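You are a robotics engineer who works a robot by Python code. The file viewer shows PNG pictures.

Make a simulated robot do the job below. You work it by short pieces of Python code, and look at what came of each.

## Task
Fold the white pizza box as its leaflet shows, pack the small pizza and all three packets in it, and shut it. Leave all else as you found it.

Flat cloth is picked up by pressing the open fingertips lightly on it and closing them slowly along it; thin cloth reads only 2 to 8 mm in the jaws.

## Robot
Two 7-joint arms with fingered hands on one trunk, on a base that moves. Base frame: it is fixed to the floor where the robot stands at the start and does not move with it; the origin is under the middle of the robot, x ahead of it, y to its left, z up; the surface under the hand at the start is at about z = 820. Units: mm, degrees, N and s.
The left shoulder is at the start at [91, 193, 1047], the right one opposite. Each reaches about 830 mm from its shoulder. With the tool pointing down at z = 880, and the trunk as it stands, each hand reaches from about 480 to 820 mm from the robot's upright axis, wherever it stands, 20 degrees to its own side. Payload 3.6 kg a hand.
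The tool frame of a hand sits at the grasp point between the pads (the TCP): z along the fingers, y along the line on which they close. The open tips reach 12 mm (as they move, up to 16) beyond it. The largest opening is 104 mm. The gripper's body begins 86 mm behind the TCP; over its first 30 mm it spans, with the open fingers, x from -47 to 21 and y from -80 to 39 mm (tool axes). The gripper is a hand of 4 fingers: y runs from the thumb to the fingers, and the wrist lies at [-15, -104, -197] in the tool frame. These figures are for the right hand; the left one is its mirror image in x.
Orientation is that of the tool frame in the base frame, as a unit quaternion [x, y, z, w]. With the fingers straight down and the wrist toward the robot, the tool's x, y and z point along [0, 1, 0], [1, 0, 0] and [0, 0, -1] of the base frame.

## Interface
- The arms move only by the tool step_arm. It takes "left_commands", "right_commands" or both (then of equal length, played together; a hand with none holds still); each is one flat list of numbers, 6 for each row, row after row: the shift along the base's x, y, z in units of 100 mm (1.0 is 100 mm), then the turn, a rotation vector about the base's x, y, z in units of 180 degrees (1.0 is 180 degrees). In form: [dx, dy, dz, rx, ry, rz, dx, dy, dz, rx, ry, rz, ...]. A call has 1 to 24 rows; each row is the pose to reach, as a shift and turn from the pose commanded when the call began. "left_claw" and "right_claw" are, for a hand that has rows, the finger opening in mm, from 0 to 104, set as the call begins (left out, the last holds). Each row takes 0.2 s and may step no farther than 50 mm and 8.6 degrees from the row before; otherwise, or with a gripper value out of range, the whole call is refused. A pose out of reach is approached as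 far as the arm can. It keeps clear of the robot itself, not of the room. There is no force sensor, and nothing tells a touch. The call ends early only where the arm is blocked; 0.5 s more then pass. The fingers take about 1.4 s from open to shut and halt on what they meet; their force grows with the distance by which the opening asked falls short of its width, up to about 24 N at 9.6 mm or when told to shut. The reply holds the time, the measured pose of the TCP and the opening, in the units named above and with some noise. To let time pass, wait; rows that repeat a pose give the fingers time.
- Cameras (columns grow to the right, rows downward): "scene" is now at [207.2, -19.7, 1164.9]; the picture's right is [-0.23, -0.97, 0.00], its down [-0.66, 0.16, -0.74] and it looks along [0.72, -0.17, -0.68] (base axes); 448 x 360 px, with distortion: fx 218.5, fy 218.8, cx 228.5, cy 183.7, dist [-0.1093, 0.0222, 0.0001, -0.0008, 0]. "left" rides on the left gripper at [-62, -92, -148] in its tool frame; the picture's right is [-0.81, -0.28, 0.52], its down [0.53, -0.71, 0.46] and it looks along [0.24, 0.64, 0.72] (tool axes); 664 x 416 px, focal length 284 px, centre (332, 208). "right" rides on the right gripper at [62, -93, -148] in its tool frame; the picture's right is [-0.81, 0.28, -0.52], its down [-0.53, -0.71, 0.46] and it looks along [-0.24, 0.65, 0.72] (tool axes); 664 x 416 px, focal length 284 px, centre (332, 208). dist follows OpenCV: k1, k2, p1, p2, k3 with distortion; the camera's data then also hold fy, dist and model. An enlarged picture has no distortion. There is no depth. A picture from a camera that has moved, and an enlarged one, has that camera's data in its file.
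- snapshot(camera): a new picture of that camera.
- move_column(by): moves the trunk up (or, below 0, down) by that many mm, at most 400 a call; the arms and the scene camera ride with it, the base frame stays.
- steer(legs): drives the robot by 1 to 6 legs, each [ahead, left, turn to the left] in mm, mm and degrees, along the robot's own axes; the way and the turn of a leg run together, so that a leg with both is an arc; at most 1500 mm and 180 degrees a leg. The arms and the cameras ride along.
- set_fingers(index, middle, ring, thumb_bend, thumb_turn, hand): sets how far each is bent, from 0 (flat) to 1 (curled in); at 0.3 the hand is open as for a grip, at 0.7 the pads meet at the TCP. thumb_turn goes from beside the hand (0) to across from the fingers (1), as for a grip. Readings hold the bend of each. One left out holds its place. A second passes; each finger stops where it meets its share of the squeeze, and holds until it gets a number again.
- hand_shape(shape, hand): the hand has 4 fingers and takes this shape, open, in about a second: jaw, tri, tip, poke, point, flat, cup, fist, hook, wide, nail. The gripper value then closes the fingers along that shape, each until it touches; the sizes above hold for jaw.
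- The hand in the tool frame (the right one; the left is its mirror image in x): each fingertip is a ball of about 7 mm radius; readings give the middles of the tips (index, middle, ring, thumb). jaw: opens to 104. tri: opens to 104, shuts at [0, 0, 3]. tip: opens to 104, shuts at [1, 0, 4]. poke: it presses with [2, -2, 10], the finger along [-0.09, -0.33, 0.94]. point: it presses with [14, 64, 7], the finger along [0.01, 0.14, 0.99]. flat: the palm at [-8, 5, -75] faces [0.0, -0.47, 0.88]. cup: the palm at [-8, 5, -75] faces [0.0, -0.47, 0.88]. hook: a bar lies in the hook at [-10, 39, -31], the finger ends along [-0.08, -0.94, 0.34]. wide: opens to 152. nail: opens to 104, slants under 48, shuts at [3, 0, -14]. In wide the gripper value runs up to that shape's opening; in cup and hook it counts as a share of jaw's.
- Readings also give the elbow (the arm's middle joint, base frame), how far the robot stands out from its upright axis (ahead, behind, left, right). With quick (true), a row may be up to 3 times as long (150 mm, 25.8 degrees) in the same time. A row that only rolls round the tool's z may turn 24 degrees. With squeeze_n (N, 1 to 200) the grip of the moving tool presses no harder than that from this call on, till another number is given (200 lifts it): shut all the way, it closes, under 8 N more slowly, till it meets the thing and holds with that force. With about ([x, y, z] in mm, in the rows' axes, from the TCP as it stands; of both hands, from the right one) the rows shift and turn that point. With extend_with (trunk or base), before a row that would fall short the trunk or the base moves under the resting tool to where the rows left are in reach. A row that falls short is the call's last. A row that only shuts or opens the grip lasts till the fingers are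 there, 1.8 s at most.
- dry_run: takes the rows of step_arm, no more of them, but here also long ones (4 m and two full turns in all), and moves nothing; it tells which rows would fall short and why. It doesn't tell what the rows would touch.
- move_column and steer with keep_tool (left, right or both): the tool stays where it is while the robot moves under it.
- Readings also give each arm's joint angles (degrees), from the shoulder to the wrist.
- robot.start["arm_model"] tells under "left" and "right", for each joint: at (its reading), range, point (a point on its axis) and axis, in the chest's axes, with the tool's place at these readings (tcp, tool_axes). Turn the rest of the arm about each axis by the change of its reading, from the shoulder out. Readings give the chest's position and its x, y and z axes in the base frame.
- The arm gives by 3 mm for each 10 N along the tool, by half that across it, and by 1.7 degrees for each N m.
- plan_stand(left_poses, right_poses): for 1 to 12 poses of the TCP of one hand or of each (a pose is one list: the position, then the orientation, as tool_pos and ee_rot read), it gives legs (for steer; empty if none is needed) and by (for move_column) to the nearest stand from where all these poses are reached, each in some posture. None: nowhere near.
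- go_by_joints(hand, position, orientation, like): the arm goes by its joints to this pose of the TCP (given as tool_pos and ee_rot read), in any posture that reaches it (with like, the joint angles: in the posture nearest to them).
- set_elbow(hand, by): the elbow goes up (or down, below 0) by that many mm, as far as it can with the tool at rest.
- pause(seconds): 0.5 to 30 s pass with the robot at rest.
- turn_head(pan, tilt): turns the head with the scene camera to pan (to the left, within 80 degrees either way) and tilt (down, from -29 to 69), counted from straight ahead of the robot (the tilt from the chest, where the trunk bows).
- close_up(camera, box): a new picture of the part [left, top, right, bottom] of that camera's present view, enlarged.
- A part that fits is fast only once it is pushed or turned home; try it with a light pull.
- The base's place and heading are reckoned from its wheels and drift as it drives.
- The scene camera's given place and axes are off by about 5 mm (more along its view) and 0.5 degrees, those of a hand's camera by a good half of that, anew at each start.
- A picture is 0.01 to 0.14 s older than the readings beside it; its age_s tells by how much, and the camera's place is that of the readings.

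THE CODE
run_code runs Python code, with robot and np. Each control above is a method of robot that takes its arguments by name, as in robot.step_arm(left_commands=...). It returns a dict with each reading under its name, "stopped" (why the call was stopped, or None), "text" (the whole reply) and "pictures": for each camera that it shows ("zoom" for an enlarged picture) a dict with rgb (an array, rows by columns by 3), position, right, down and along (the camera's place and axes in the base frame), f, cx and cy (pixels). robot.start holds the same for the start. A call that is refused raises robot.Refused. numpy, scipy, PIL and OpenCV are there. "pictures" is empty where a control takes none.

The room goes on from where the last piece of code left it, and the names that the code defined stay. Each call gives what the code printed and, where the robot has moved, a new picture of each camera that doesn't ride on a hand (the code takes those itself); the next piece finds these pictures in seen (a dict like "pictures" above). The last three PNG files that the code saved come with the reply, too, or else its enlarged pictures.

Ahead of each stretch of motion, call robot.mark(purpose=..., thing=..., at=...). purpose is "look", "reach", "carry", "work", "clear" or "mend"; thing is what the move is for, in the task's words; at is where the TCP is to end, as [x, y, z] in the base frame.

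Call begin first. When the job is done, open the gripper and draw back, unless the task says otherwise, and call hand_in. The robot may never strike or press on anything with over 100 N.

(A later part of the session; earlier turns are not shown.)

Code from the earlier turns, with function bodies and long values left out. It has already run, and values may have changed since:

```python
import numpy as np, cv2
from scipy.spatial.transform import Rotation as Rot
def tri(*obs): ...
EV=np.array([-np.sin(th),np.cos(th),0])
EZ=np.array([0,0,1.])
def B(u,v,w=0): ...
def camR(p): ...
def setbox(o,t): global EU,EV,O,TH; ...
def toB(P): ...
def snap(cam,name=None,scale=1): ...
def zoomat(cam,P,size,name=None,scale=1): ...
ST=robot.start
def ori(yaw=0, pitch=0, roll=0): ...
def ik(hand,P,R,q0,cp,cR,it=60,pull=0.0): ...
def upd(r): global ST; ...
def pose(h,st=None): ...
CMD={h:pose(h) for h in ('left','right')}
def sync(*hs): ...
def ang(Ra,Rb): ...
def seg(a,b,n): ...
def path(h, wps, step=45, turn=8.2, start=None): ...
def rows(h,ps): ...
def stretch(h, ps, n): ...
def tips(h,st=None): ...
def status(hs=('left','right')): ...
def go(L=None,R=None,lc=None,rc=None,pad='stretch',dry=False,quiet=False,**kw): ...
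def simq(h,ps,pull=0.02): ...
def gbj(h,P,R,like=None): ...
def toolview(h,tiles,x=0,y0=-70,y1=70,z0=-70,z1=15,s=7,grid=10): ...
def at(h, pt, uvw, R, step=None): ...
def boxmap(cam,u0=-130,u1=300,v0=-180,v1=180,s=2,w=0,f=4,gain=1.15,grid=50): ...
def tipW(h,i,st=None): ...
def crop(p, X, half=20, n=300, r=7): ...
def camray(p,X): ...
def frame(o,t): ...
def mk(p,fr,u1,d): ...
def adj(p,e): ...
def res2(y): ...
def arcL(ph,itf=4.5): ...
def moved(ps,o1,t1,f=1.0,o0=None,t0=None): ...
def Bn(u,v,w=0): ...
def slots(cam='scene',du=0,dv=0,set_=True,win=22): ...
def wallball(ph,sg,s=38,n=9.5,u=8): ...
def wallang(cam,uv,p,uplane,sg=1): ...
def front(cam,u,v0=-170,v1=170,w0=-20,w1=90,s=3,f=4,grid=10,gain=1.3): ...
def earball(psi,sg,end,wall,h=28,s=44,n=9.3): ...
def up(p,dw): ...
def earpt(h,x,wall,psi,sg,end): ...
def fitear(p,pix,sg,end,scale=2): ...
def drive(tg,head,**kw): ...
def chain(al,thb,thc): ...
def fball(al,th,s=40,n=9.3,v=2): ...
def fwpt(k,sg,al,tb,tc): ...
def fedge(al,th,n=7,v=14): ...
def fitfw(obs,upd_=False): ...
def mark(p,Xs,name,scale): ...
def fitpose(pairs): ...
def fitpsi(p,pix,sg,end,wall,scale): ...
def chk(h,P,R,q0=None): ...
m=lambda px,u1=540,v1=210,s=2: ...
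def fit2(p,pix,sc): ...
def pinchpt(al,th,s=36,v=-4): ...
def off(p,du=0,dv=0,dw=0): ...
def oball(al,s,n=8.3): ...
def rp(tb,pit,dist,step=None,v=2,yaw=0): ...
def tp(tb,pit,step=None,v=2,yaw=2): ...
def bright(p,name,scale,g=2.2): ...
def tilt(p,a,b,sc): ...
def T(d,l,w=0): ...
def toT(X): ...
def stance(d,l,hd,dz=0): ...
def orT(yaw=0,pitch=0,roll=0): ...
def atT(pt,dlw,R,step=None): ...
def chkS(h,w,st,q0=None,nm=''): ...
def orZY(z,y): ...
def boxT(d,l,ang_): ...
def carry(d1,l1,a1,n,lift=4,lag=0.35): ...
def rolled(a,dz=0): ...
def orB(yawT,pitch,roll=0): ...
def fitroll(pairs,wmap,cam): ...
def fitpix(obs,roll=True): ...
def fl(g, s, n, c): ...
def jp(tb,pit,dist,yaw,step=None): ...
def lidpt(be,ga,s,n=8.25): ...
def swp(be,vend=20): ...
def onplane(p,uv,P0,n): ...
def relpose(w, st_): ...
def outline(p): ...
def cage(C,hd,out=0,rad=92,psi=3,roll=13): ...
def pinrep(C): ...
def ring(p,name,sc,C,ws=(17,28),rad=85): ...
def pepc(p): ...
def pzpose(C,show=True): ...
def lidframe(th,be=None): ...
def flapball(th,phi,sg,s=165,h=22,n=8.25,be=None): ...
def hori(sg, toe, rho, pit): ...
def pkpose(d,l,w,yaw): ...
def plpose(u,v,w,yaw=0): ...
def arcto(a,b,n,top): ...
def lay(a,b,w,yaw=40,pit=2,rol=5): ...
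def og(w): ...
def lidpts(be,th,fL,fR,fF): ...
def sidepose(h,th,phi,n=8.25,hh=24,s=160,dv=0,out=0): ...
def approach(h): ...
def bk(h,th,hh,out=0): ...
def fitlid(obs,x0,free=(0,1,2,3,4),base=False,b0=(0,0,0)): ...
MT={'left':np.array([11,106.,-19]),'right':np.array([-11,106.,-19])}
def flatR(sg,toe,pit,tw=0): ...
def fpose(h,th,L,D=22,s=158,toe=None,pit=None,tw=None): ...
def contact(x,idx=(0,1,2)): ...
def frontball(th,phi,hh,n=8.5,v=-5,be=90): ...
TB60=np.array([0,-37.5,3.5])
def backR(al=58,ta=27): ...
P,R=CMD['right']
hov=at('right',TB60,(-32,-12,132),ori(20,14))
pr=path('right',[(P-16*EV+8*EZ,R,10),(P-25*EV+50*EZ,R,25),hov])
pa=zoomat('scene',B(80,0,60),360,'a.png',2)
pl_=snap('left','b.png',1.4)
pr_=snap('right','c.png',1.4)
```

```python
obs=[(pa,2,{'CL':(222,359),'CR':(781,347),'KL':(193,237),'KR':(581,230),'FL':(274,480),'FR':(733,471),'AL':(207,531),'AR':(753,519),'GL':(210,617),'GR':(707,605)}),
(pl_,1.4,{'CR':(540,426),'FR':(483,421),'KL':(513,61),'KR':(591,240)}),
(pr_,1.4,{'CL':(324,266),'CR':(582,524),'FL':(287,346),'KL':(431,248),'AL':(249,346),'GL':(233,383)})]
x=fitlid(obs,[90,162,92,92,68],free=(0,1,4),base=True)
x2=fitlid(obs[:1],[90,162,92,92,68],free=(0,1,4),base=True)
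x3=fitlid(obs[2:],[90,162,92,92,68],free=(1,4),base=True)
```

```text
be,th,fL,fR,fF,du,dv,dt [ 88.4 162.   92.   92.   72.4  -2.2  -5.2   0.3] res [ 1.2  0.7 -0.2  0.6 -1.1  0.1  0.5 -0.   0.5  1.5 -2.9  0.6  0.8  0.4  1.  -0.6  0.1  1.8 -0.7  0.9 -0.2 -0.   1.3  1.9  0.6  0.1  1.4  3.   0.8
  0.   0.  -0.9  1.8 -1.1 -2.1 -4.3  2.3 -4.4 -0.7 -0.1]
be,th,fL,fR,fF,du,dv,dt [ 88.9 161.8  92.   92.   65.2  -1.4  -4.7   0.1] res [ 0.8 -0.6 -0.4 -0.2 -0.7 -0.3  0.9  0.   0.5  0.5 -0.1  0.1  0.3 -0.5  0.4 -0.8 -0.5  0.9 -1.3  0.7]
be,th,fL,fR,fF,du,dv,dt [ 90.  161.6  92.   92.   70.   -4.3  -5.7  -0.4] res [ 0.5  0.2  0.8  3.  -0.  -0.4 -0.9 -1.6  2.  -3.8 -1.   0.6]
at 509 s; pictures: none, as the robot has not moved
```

```python
setbox(B(-2,-5),TH+0.2)
P,R=CMD['left']; RB_=backR()
def rmix(a,b,t): return Rot.from_rotvec(Rot.from_matrix(b@a.T).as_rotvec()*t).as_matrix()@a
wl=[(P+16*EV+6*EZ,R,12),at('left',MT['left'],(115,140,110),rmix(R,RB_,0.3)),at('left',MT['left'],(215,105,100),rmix(R,RB_,0.85)),at('left',MT['left'],(240,64,66),RB_,30),at('left',MT['left'],(233,60,48),RB_,12)]
pl=path('left',wl)
pr=path('right',[at('right',TB60,frontball(162,69,21,n=24,v=-8),ori(20,15),10),at('right',TB60,frontball(162,69,21,n=13,v=-8),ori(20,15),6)])
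P2,R2=pr[-1]; print(toB(P2+np.array([[6,37,4],[-11,37,4],[-28,38,0],[0,-37.5,3]])@R2.T).round(1), 'lid top at 65:',51+1.3+147*np.tan(np.radians(18)))
for w in pl: print(toB(w[0]+np.array(ST['left_fingertips'])@w[1].T).round(0).tolist())
r=go(L=pl,R=pr,dry=True)
```

```text
[[ 61.3  22.3 124.1]
 [ 67.1   6.3 124.1]
 [ 72.9  -9.7 128.3]
 [ -4.5  -8.  105.8]] lid top at 65: 100.06319534623722
[[70.0, 123.0, 97.0], [56.0, 118.0, 76.0], [34.0, 120.0, 71.0], [69.0, 144.0, 147.0]]
[[70.0, 131.0, 100.0], [56.0, 126.0, 79.0], [34.0, 128.0, 74.0], [69.0, 152.0, 150.0]]
[[85.0, 134.0, 108.0], [71.0, 131.0, 86.0], [50.0, 136.0, 81.0], [83.0, 152.0, 159.0]]
[[99.0, 135.0, 117.0], [86.0, 135.0, 94.0], [65.0, 142.0, 88.0], [96.0, 151.0, 168.0]]
[[112.0, 136.0, 125.0], [100.0, 138.0, 102.0], [81.0, 148.0, 95.0], [108.0, 149.0, 178.0]]
[[125.0, 136.0, 134.0], [114.0, 140.0, 110.0], [97.0, 152.0, 103.0], [119.0, 146.0, 186.0]]
[[140.0, 131.0, 133.0], [131.0, 138.0, 109.0], [115.0, 152.0, 102.0], [132.0, 138.0, 186.0]]
[[154.0, 125.0, 131.0], [147.0, 134.0, 108.0], [133.0, 150.0, 101.0], [144.0, 130.0, 184.0]]
[[167.0, 119.0, 130.0], [162.0, 130.0, 107.0], [150.0, 147.0, 100.0], [155.0, 122.0, 183.0]]
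[[179.0, 112.0, 128.0], [177.0, 125.0, 106.0], [167.0, 144.0, 99.0], [165.0, 113.0, 180.0]]
[[190.0, 104.0, 126.0], [190.0, 119.0, 104.0], [182.0, 139.0, 99.0], [173.0, 104.0, 177.0]]
[[200.0, 97.0, 123.0], [203.0, 112.0, 102.0], [197.0, 134.0, 98.0], [181.0, 96.0, 174.0]]
[[209.0, 89.0, 120.0], [215.0, 106.0, 100.0], [211.0, 127.0, 97.0], [187.0, 87.0, 169.0]]
[[220.0, 69.0, 102.0], [228.0, 85.0, 84.0], [227.0, 107.0, 81.0], [195.0, 66.0, 150.0]]
[[229.0, 48.0, 83.0], [240.0, 65.0, 66.0], [241.0, 87.0, 65.0], [202.0, 45.0, 130.0]]
[[226.0, 46.0, 74.0], [236.0, 63.0, 57.0], [238.0, 85.0, 56.0], [199.0, 43.0, 121.0]]
[[222.0, 44.0, 65.0], [233.0, 61.0, 48.0], [234.0, 83.0, 47.0], [195.0, 41.0, 112.0]]
17 rows; every row is in reach
left fingertips at the last pose, as now bent (base frame): [[739.0, 143.0, 888.0], [743.0, 161.0, 870.0], [734.0, 183.0, 870.0], [717.0, 128.0, 933.0]]
right fingertips at the last pose, as now bent (base frame): [[616.0, 70.0, 952.0], [629.0, 58.0, 952.0], [641.0, 46.0, 956.0], [540.0, -14.0, 923.0]]
at 509 s; pictures: scene
```

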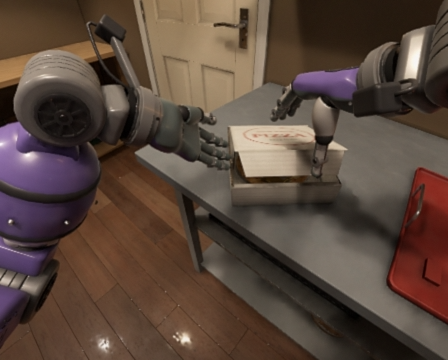

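```python
pl=pl+[at('left',MT['left'],(229.8,60,45.5),RB_)]
pr=path('right',[at('right',TB60,frontball(162,69,21,n=24,v=-8),ori(20,11),10),at('right',TB60,frontball(162,69,21,n=13,v=-8),ori(20,9),6)])
robot.mark(purpose='reach',thing='front flap of the lid',at=[float(x) for x in pr[-1][0]])
go(L=pl,R=pr,rc=60)
pa=zoomat('scene',B(100,0,60),380,'a.png',2); pl_=snap('left','b.png',1.4); pr_=snap('right','c.png',1.4)
```

```text
["left joints allow a turn about the tool's z of: [40.0, -60.0]", "right joints allow a turn about the tool's z of: [140.0, -210.0]"]
left tcp [131.   88.2  78.9] err [ 0.4 -0.3  1. ] 0.1 w 0.0 q [116.  10. -52.  55.  76. -93.  28.] elb [-79. 333. 184.]
   tips [[219.5, 43.7, 63.9], [230.2, 60.4, 47.0], [231.3, 82.7, 46.0], [192.4, 40.5, 110.6]]
right tcp [ 30.6   4.7 115.4] err [0.7 0.2 0.8] 0.1 w 59.6 q [128.  54. -77. 127.  64. -73.  55.] elb [-201. -316.  234.]
   tips [[63.9, 23.0, 117.1], [68.9, 7.6, 117.2], [74.9, -9.0, 121.7], [-4.3, -6.8, 106.6]]
at 513 s; pictures: scene, a.png, b.png, c.png
```

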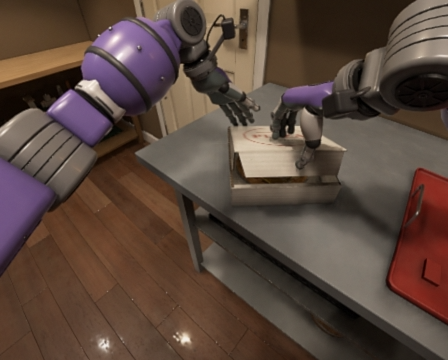

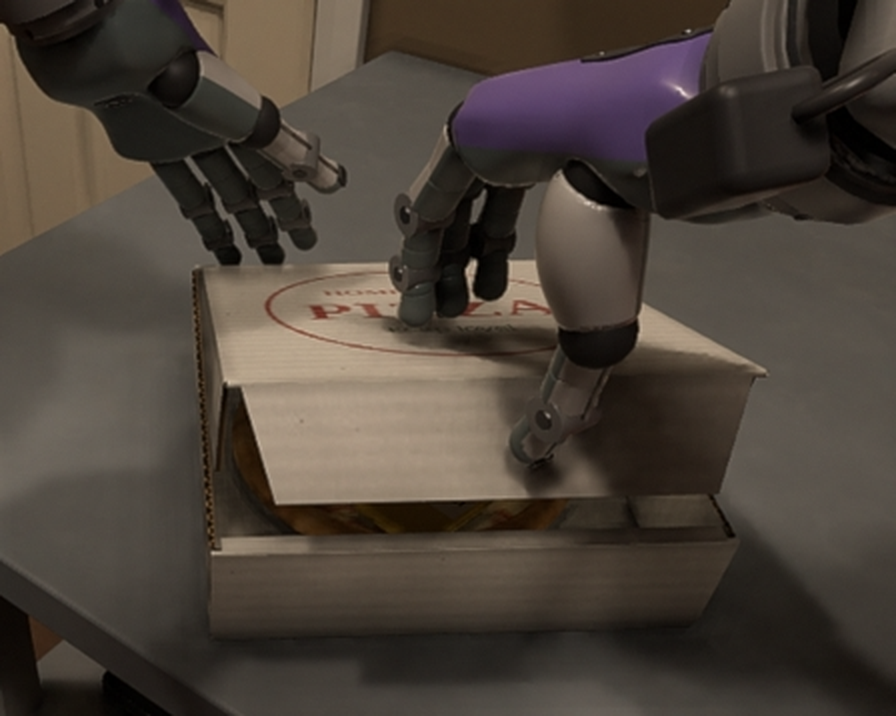

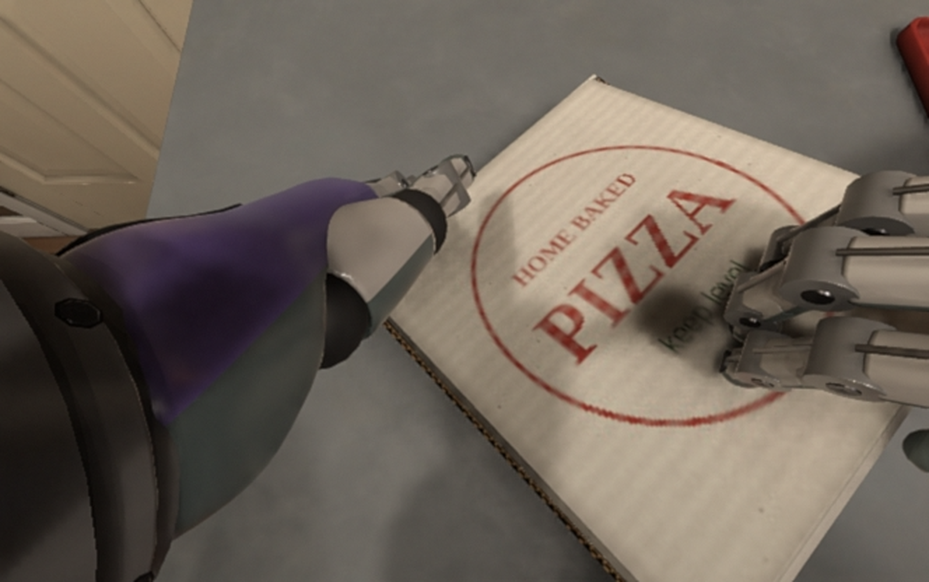

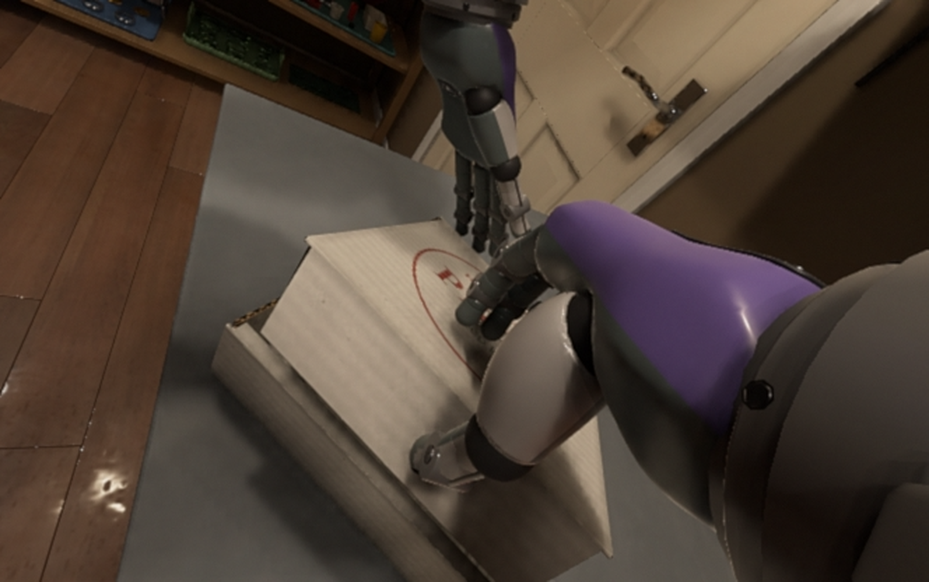

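```python
robot.mark(purpose='work',thing='front flap of the lid',at=[float(x) for x in at('right',TB60,frontball(170,104,22,n=4,v=-8),ori(20,17))[0]])
FP_=[(162,69,9,9),(162,75,8,9),(162.2,82,7,9),(162.4,89,6,9.5),(162.6,96,5,10),(162.8,102,4.5,10.5),(163,107,4,11)]
go(R=[at('right',TB60,frontball(th,ph,22,n=n_,v=-8),ori(20,pt)) for th,ph,n_,pt in FP_]); status(['left'])
pa=zoomat('scene',B(40,0,60),300,'a.png',2); pl_=snap('left','b.png',1.4); pr_=snap('right','c.png',1.4)
```

```text
["right joints allow a turn about the tool's z of: [120.0, -210.0]"]
right tcp [ 48.9   3.9 100.5] err [ 1.1 -0.4  1.9] 0.2 w 61.0 q [126.  54. -79. 126.  59. -68.  55.] elb [-202. -312.  223.]
   tips [[82.2, 22.1, 103.7], [87.2, 6.7, 103.6], [93.0, -10.0, 108.2], [14.3, -8.7, 90.0]]
left tcp [130.6  88.3  78.8] err [ 0.1 -0.2  0.9] 0.1 w 0.0 q [116.  10. -52.  55.  76. -93.  28.] elb [-79. 333. 184.]
   tips [[219.2, 43.7, 63.8], [229.9, 60.4, 46.9], [231.0, 82.7, 45.9], [192.1, 40.5, 110.5]]
at 515 s; pictures: scene, a.png, b.png, c.png
```

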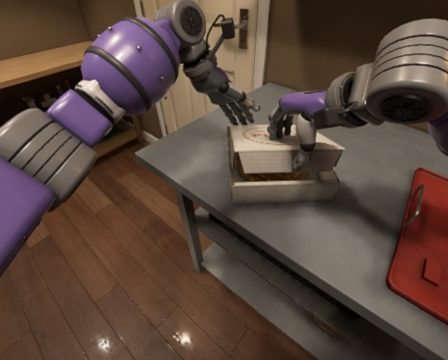

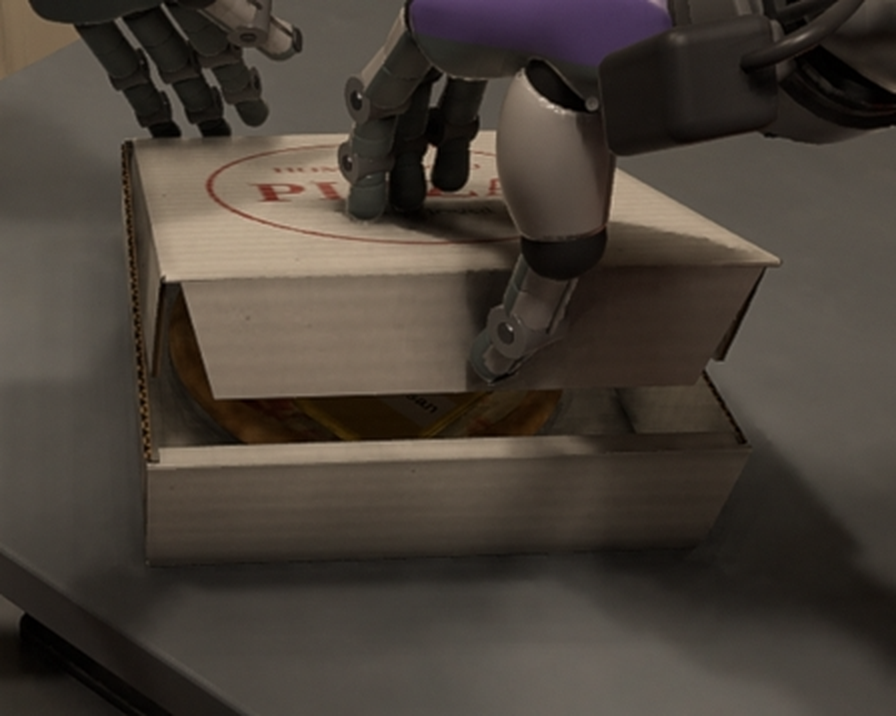

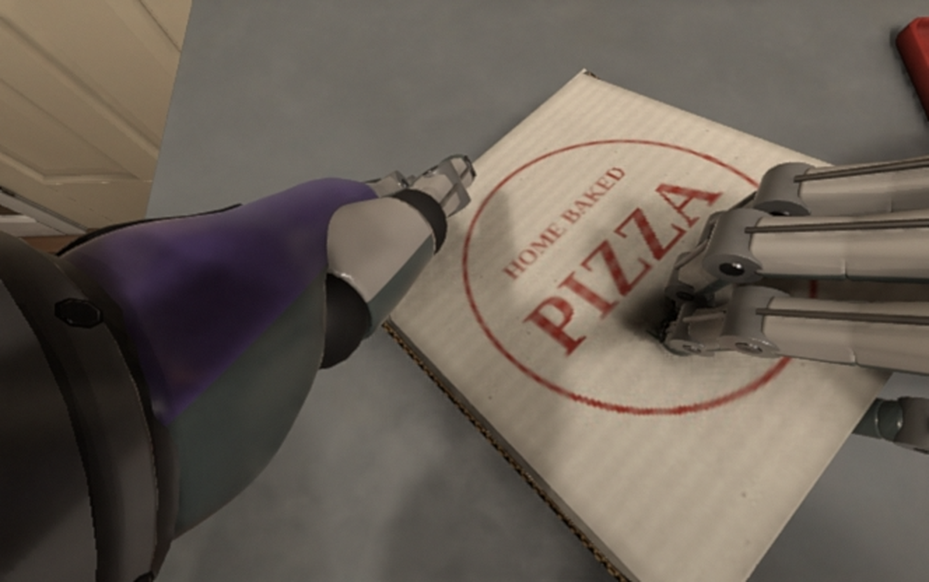

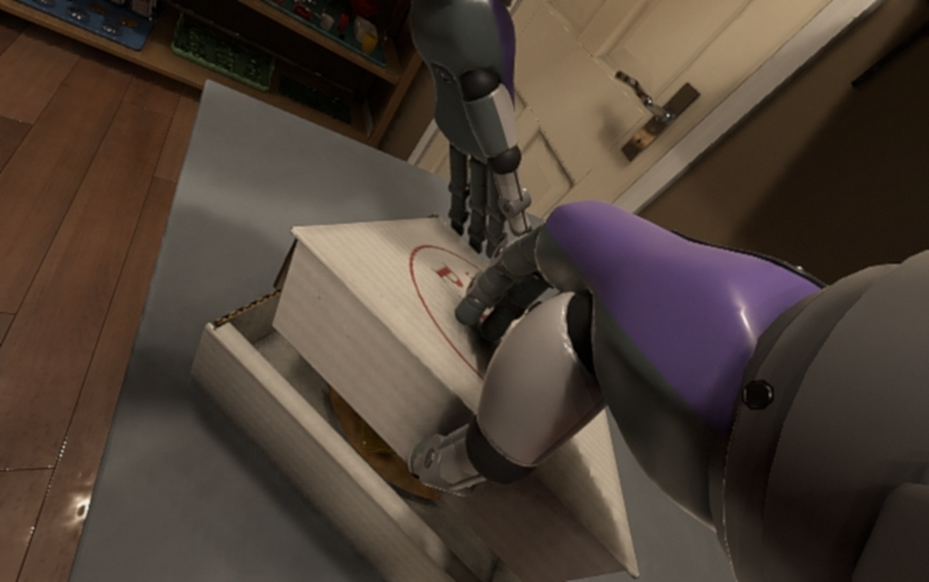

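```python
obs=[(pa,2,{'CL':(161,280),'CR':(781,262),'KL':(127,140),'FL':(213,399),'FR':(694,384),'AL':(145,466),'AR':(750,448),'GL':(146,564),'GR':(699,547)}),
(pl_,1.4,{'KR':(584,70)}),
(pr_,1.4,{'CL':(292,229),'CR':(638,577),'FL':(274,326),'KL':(437,215),'AL':(206,326),'GL':(192,372)})]
x=fitlid(obs,[90,162,92,92,100],free=(0,1,4),base=True)
x2=fitlid(obs[:1],[90,162,92,92,100],free=(0,1,4),base=True)
x3=fitlid(obs[2:],[90,162,92,92,100],free=(1,4),base=True)
for xx in (x,x2,x3): print(lidpts(*xx[:5])['FL'].round(1),lidpts(*xx[:5])['CL'].round(1))
for k in ('FL','CL','AL'):
    X,e=tri((pa,np.array(obs[0][2][k])/2),(pr_,np.array(obs[2][2][k])/1.4)); print(k,toB(X).round(1),e)
```

```text
be,th,fL,fR,fF,du,dv,dt [ 89.6 162.4  92.   92.   95.6   6.2  -0.9   0.3] res [ 1.4 -0.2 -0.   0.8 -0.9 -0.5  0.7 -0.1 -0.2  0.6  0.8 -0.8  1.5 -0.6  0.9  0.1  0.   0.   1.7 -0.5 -0.4 -1.1 -0.5 -0.6 -0.4 -1.7 -0.1 -2.5  0.4
 -2.8 -0.8  1.4]
be,th,fL,fR,fF,du,dv,dt [ 90.6 162.1  92.   92.   95.6   5.9  -0.1   0.2] res [ 0.7 -0.7  0.1  0.6 -1.1 -0.   0.  -0.4 -0.1  0.5 -0.  -0.7  0.9 -0.2  0.   0.2 -0.6  0.5]
be,th,fL,fR,fF,du,dv,dt [ 90.  162.5  92.   92.   95.4   6.   -2.1   0.4] res [-0.1 -0.   0.2  0.8 -0.2 -0.5  0.3 -1.7  0.9 -1.8 -0.2  2.4]
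[ 9.8 81.  69.3] [ 18.6  98.  112.1]
[ 9.  81.  70.4] [ 18.   98.  113.2]
[ 9.2 81.  69.2] [ 18.2  98.  112. ]
FL [17.  80.  66.8] [1.0, 1.0]
CL [ 27.   98.2 109.2] [0.6, 0.6]
AL [  4.4 103.   48. ] [1.4, 1.4]
at 515 s; pictures: none, as the robot has not moved
```

```python
setbox(B(6.1,-0.8),TH+0.3)
def tpose(u,w,pt,v=-7.5): return at('right',TB60,(u,v,w),ori(20,pt))
P,R=CMD['right']; print(toB(P+R@TB60))
go(R=[tpose(9,86,11.5),tpose(10.3,82,12.5),tpose(10.5,78,13.5),tpose(10.5,75,14.3)]); status(['left'])
pa=zoomat('scene',B(40,0,60),300,'a.png',2); pr_=zoomat('right',B(10,55,60),150,'c.png',1.4)
```

```text
[ 7.73 -7.24 88.1 ]
["right joints allow a turn about the tool's z of: [120.0, -210.0]"]
right tcp [42.5  5.5 89.8] err [-1.3  0.9  2.2] 0.1 w 60.0 q [123.  56. -80. 128.  53. -66.  57.] elb [-216. -319.  213.]
   tips [[75.6, 23.7, 95.0], [80.6, 8.2, 94.9], [86.2, -8.5, 99.4], [8.2, -7.7, 77.5]]
left tcp [125.1  88.5  78.9] err [ 0.2 -0.2  1. ] 0.1 w 0.0 q [116.  10. -52.  55.  76. -93.  28.] elb [-83. 334. 184.]
   tips [[213.5, 43.4, 63.9], [224.7, 59.6, 47.2], [225.4, 82.4, 46.0], [186.3, 40.4, 110.6]]
at 517 s; pictures: scene, a.png, c.png
```

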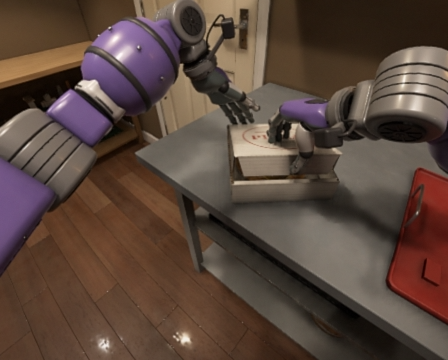

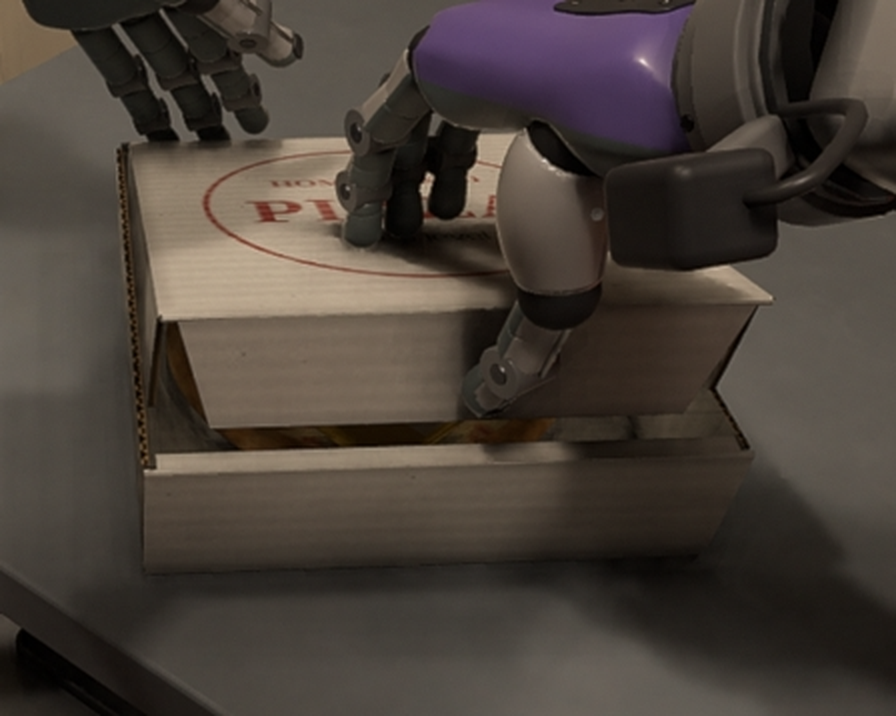

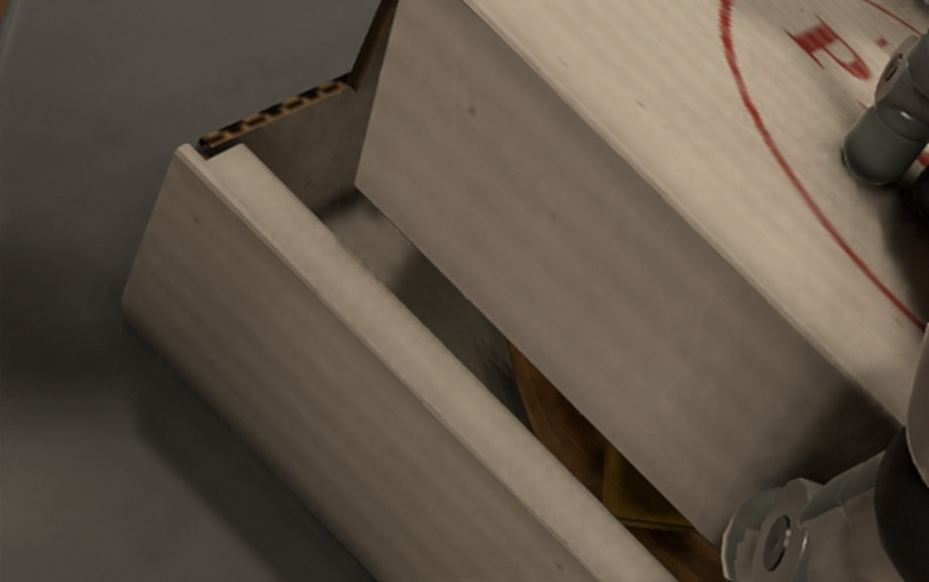

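```python
print(status())
```

```text
left tcp [125.1  88.5  78.9] err [ 0.2 -0.2  1. ] 0.1 w 0.0 q [116.  10. -52.  55.  76. -93.  28.] elb [-83. 334. 184.]
   tips [[213.5, 43.4, 63.9], [224.7, 59.6, 47.2], [225.4, 82.4, 46.0], [186.3, 40.4, 110.6]]
right tcp [42.5  5.5 89.8] err [-1.3  0.9  2.2] 0.1 w 60.0 q [123.  56. -80. 128.  53. -66.  57.] elb [-216. -319.  213.]
   tips [[75.6, 23.7, 95.0], [80.6, 8.2, 94.9], [86.2, -8.5, 99.4], [8.2, -7.7, 77.5]]
None
at 517 s; pictures: none, as the robot has not moved
```

```python
a=zoomat('scene',B(20,0,60),330,'a.png')
b=snap('right','b.png',2)
c=snap('left','c.png',2)
print(a['rgb'].shape)
for p in (a,b,c): print(toB(p['position']))
```

```text
(358, 448, 3)
[-281.59  122.37  332.61]
[-99.81  21.96 213.43]
[112.89 103.63 258.28]
at 517 s; pictures: a.png, b.png, c.png
```

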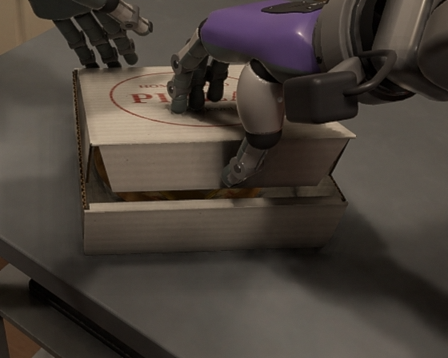

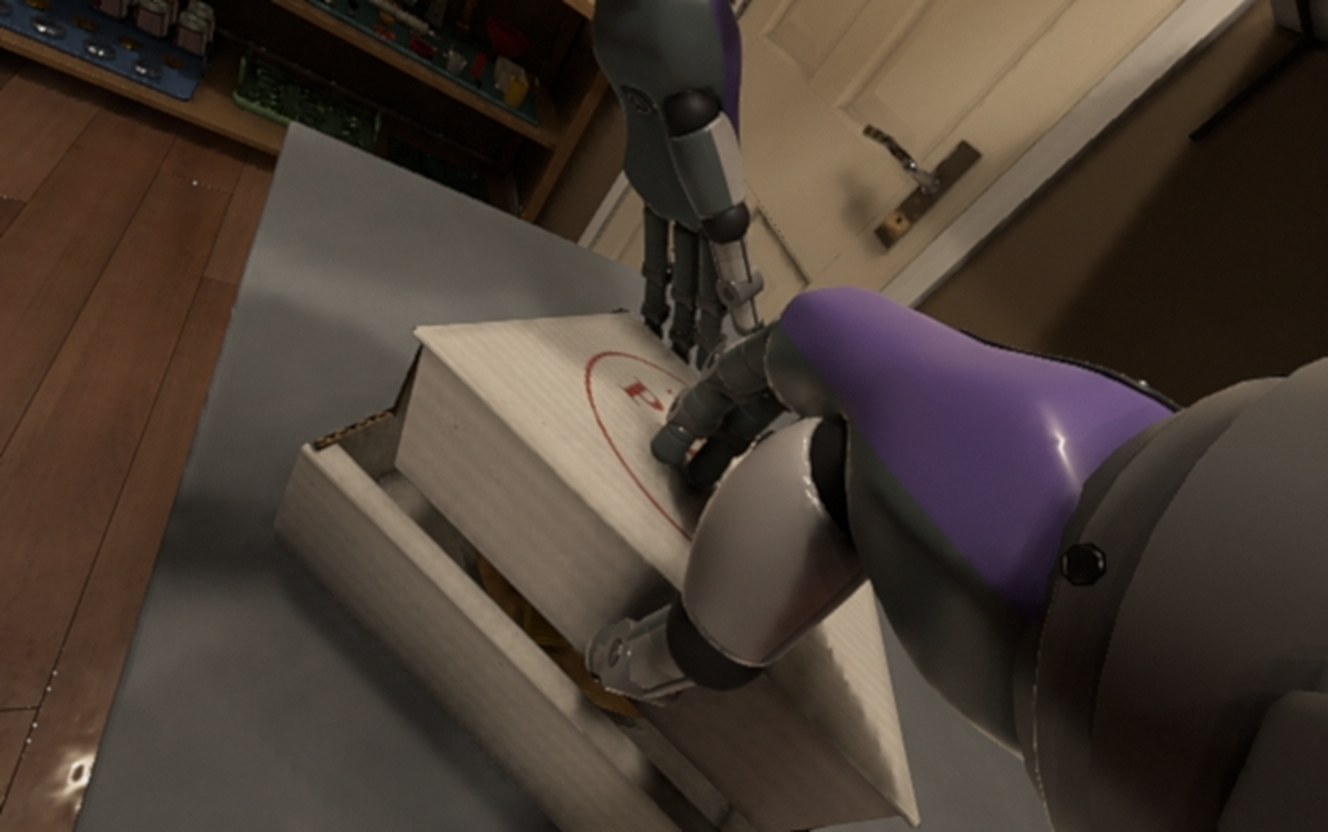

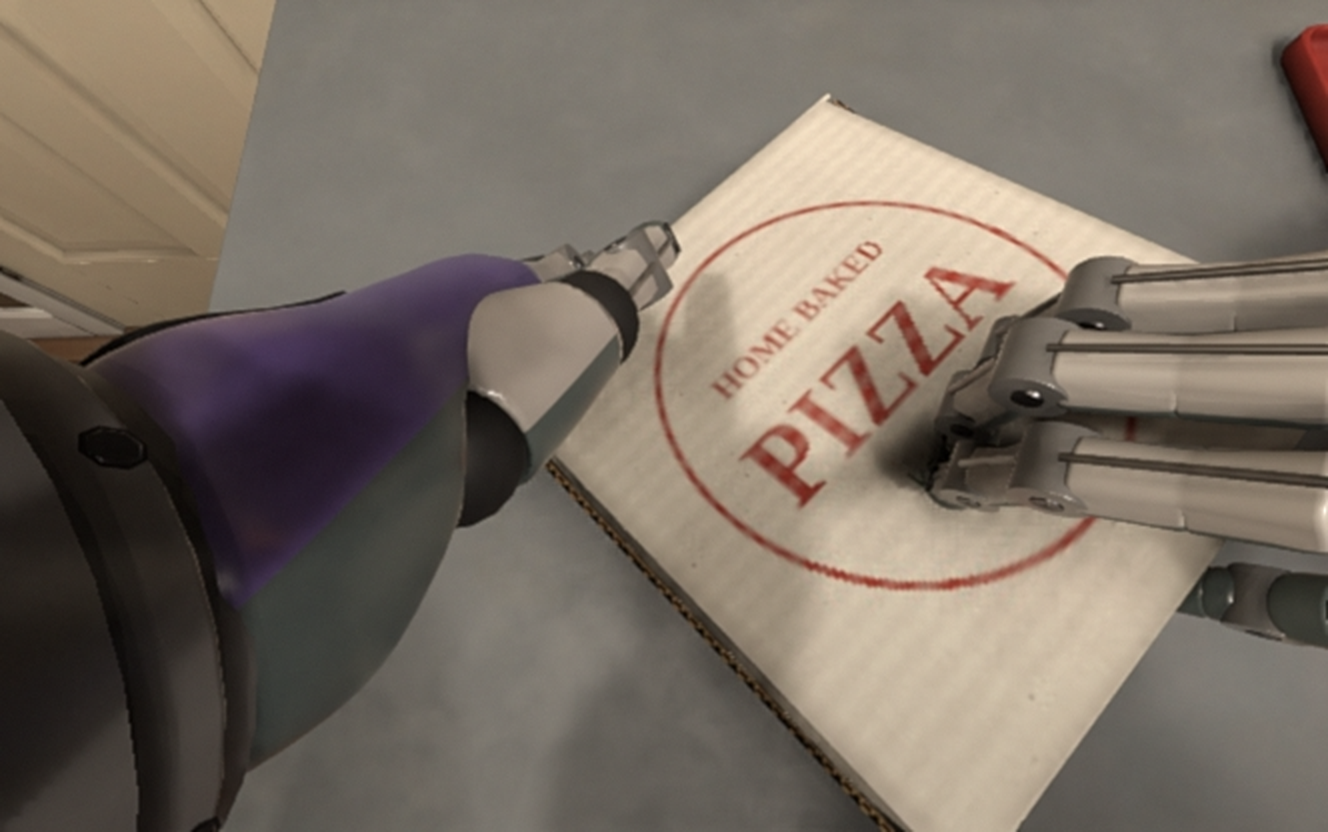

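```python
obs=[(a,1,dict(CL=(90,147),CR=(355,138),FL=(112,191),FR=(319,186),AL=(84,211),AR=(347,203))),
     (b,2,dict(CL=(416,329),FL=(396,466),AL=(303,447),GL=(276,524),CR=(918,824)))]
x=fitlid(obs,[90,14,90,90,80],free=(0,1,4),base=True)
D=lidpts(*x[:5]); print({k:D[k].round(1) for k in ('CL','FL','KL')})
z1=zoomat('right',B(12,80,55),120,'a.png',2)
z2=zoomat('scene',B(12,-80,55),120,'b.png',2)
```

```text
be,th,fL,fR,fF,du,dv,dt [  89.8 -194.2   90.    90.    98.2    2.7    1.     0.5] res [ 0.8 -0.4  0.6  0.4  0.1  2.1 -2.2  0.7 -0.4  0.6  1.2 -0.3 -0.3 -0.7  0.3 -1.2  1.1 -2.2 -0.2  1.9  0.9 -0.6]
{'CL': array([ 15.1,  98. , 100.8]), 'FL': array([10.8, 81. , 57.2]), 'KL': array([212.2, 103. ,  50.7])}
at 517 s; pictures: a.png, b.png
```

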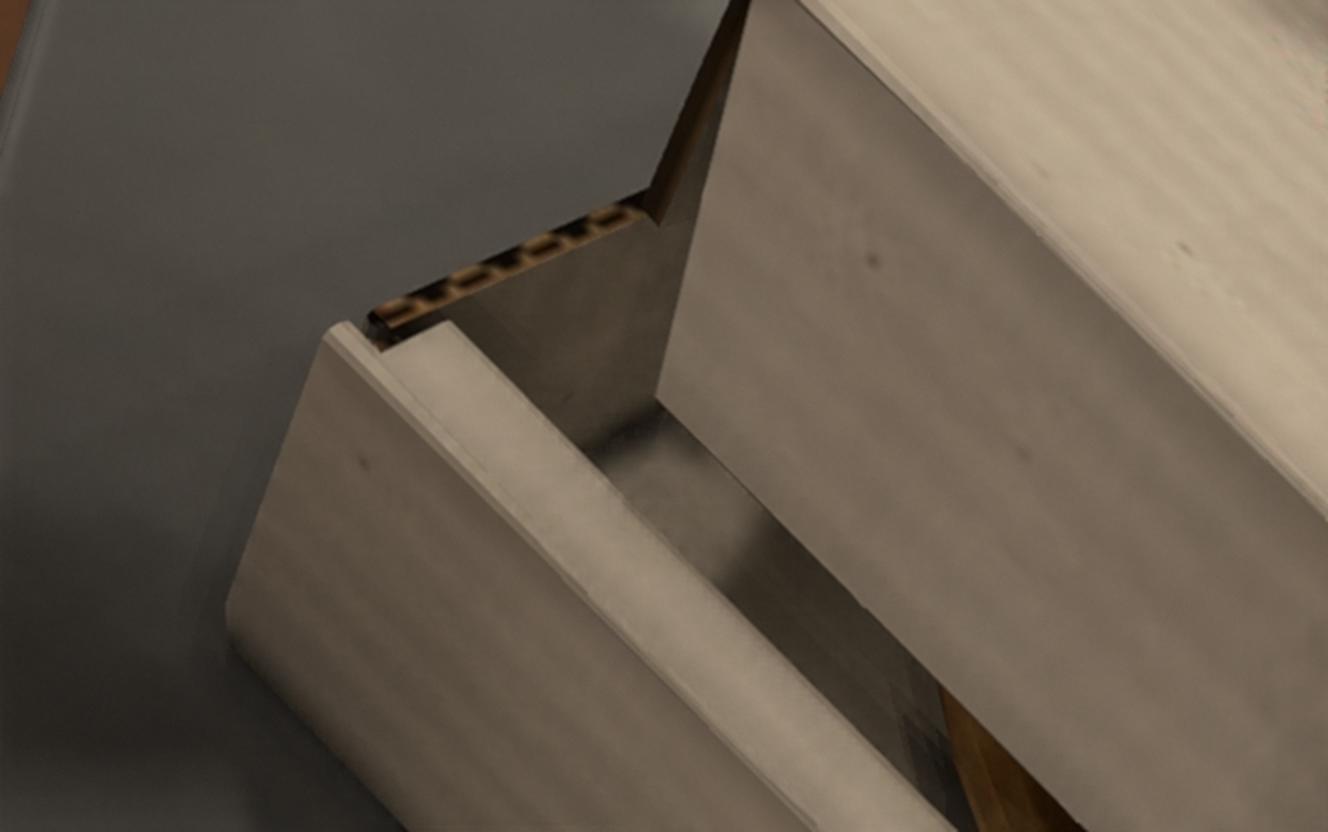

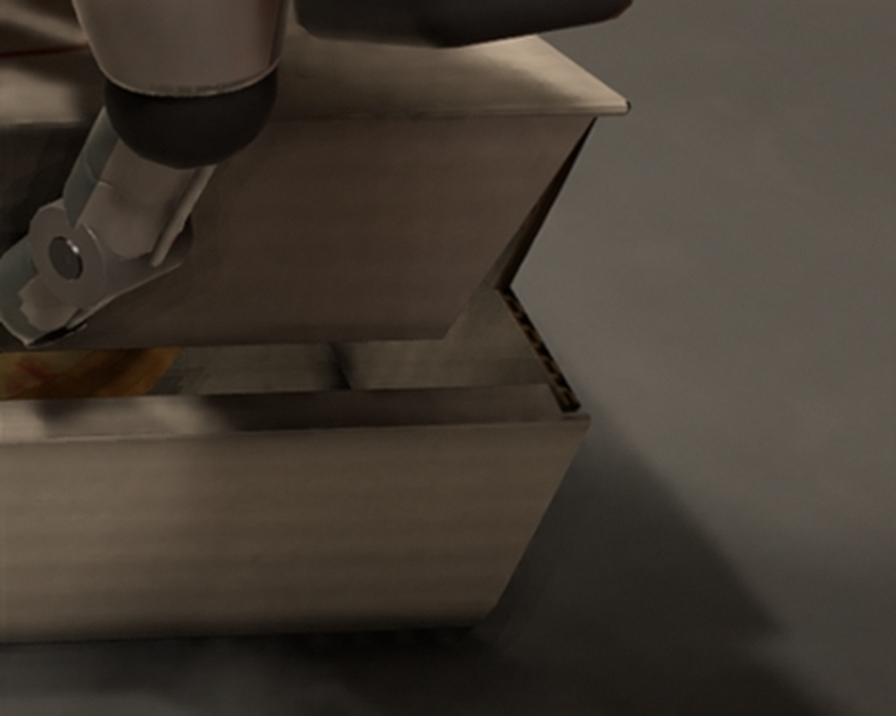

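```python
p=tpose(11,62,17.0)
robot.mark(purpose='work',thing='pizza box lid: front flap in behind the front wall',at=[float(v) for v in p[0]])
r=go(R=path('right',[tpose(11.3,69,15.5)+(3,),p+(3,)]))
a=zoomat('scene',B(20,0,60),330,'a.png',2)
b=snap('right','b.png',2)
```

```text
["right joints allow a turn about the tool's z of: [110.0, -220.0]"]
right tcp [43.8  5.4 77.8] err [0.1 1.  1.5] 0.2 w 56.7 q [120.  57. -80. 130.  47. -63.  59.] elb [-223. -322.  204.]
   tips [[73.9, 21.9, 84.6], [80.7, 6.5, 84.8], [79.3, -11.7, 85.9], [11.2, -5.0, 64.2]]
at 519 s; pictures: scene, a.png, b.png
```

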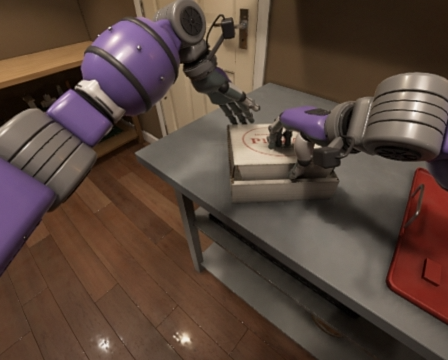

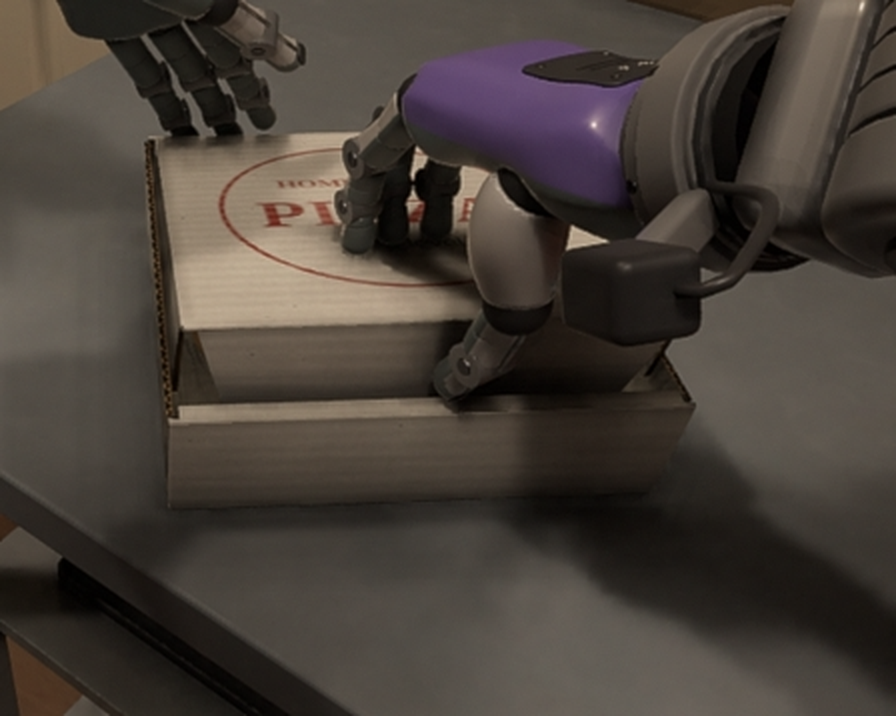

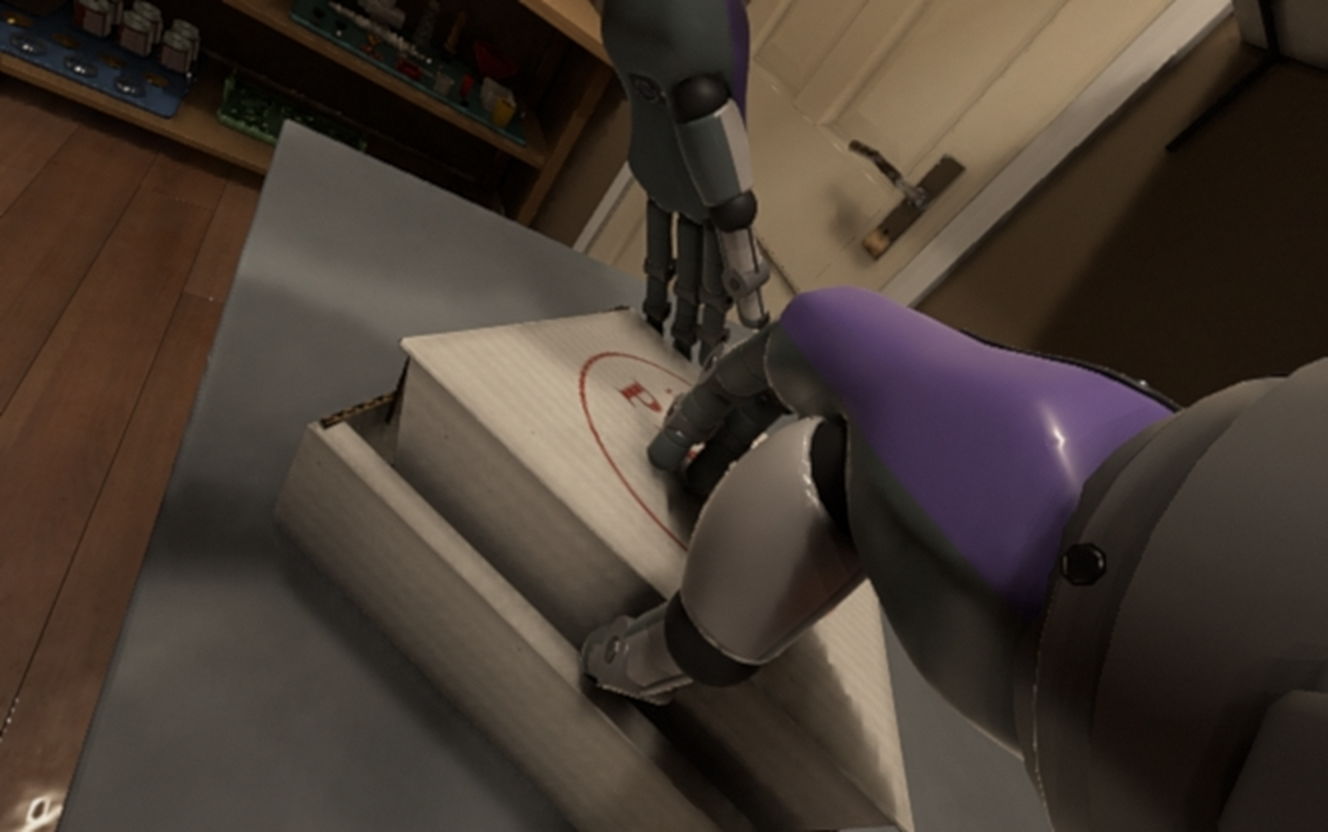

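```python
print(TB60)
print(tips('right'))
R0=CMD['right'][1]
FT92=np.array([-3,53,6.0])
for w in (85,62):
    p=at('right',FT92,(76,14,w),ori(20,16))
    print(toB(p[0]), 'thumb',toB(p[0]+p[1]@np.array([0,-54,4])))
wp=[at('right',FT92,(76,14,85),ori(20,16.5),8),at('right',FT92,(75,14,61),ori(20,14),4)]
go(R=path('right',wp),dry=True)
```

```text
[  0.  -37.5   3.5]
[[ 73.9   21.91  84.58]
 [ 80.75   6.53  84.77]
 [ 79.28 -11.66  85.89]
 [ 11.18  -4.96  64.21]]
[25.55 -1.17 76.16] thumb [-22.2  -18.55  57.43]
[25.55 -1.17 53.16] thumb [-22.2  -18.55  34.43]
9 rows; every row is in reach
right fingertips at the last pose, as now bent (base frame): [[604.0, 49.0, 880.0], [617.0, 38.0, 880.0], [624.0, 21.0, 883.0], [557.0, -5.0, 864.0]]
at 519 s; pictures: scene
```

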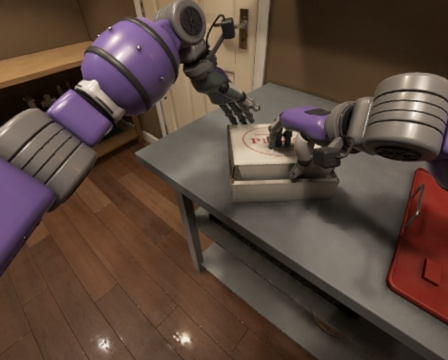

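```python
wp=[at('right',FT92,(76,14,85),ori(20,13),10),at('right',FT92,(75,14,60.5),ori(20,13),4)]
robot.mark(purpose='work',thing='pizza box lid: press it shut',at=[float(v) for v in wp[-1][0]])
r=go(R=path('right',wp),rc=92)
a=zoomat('scene',B(60,0,50),360,'a.png',2)
b=snap('right','b.png',2)
c=snap('left','c.png',2)
```

```text
["right joints allow a turn about the tool's z of: [110.0, -220.0]"]
right tcp [24.2 -0.3 54.9] err [0.  1.  0.5] 0.2 w 94.2 q [120.  58. -82. 132.  48. -64.  60.] elb [-228. -326.  202.]
   tips [[72.0, 23.2, 63.0], [77.3, 8.0, 64.7], [82.4, -9.2, 67.4], [-24.6, -18.1, 39.7]]
at 521 s; pictures: scene, a.png, b.png, c.png
```

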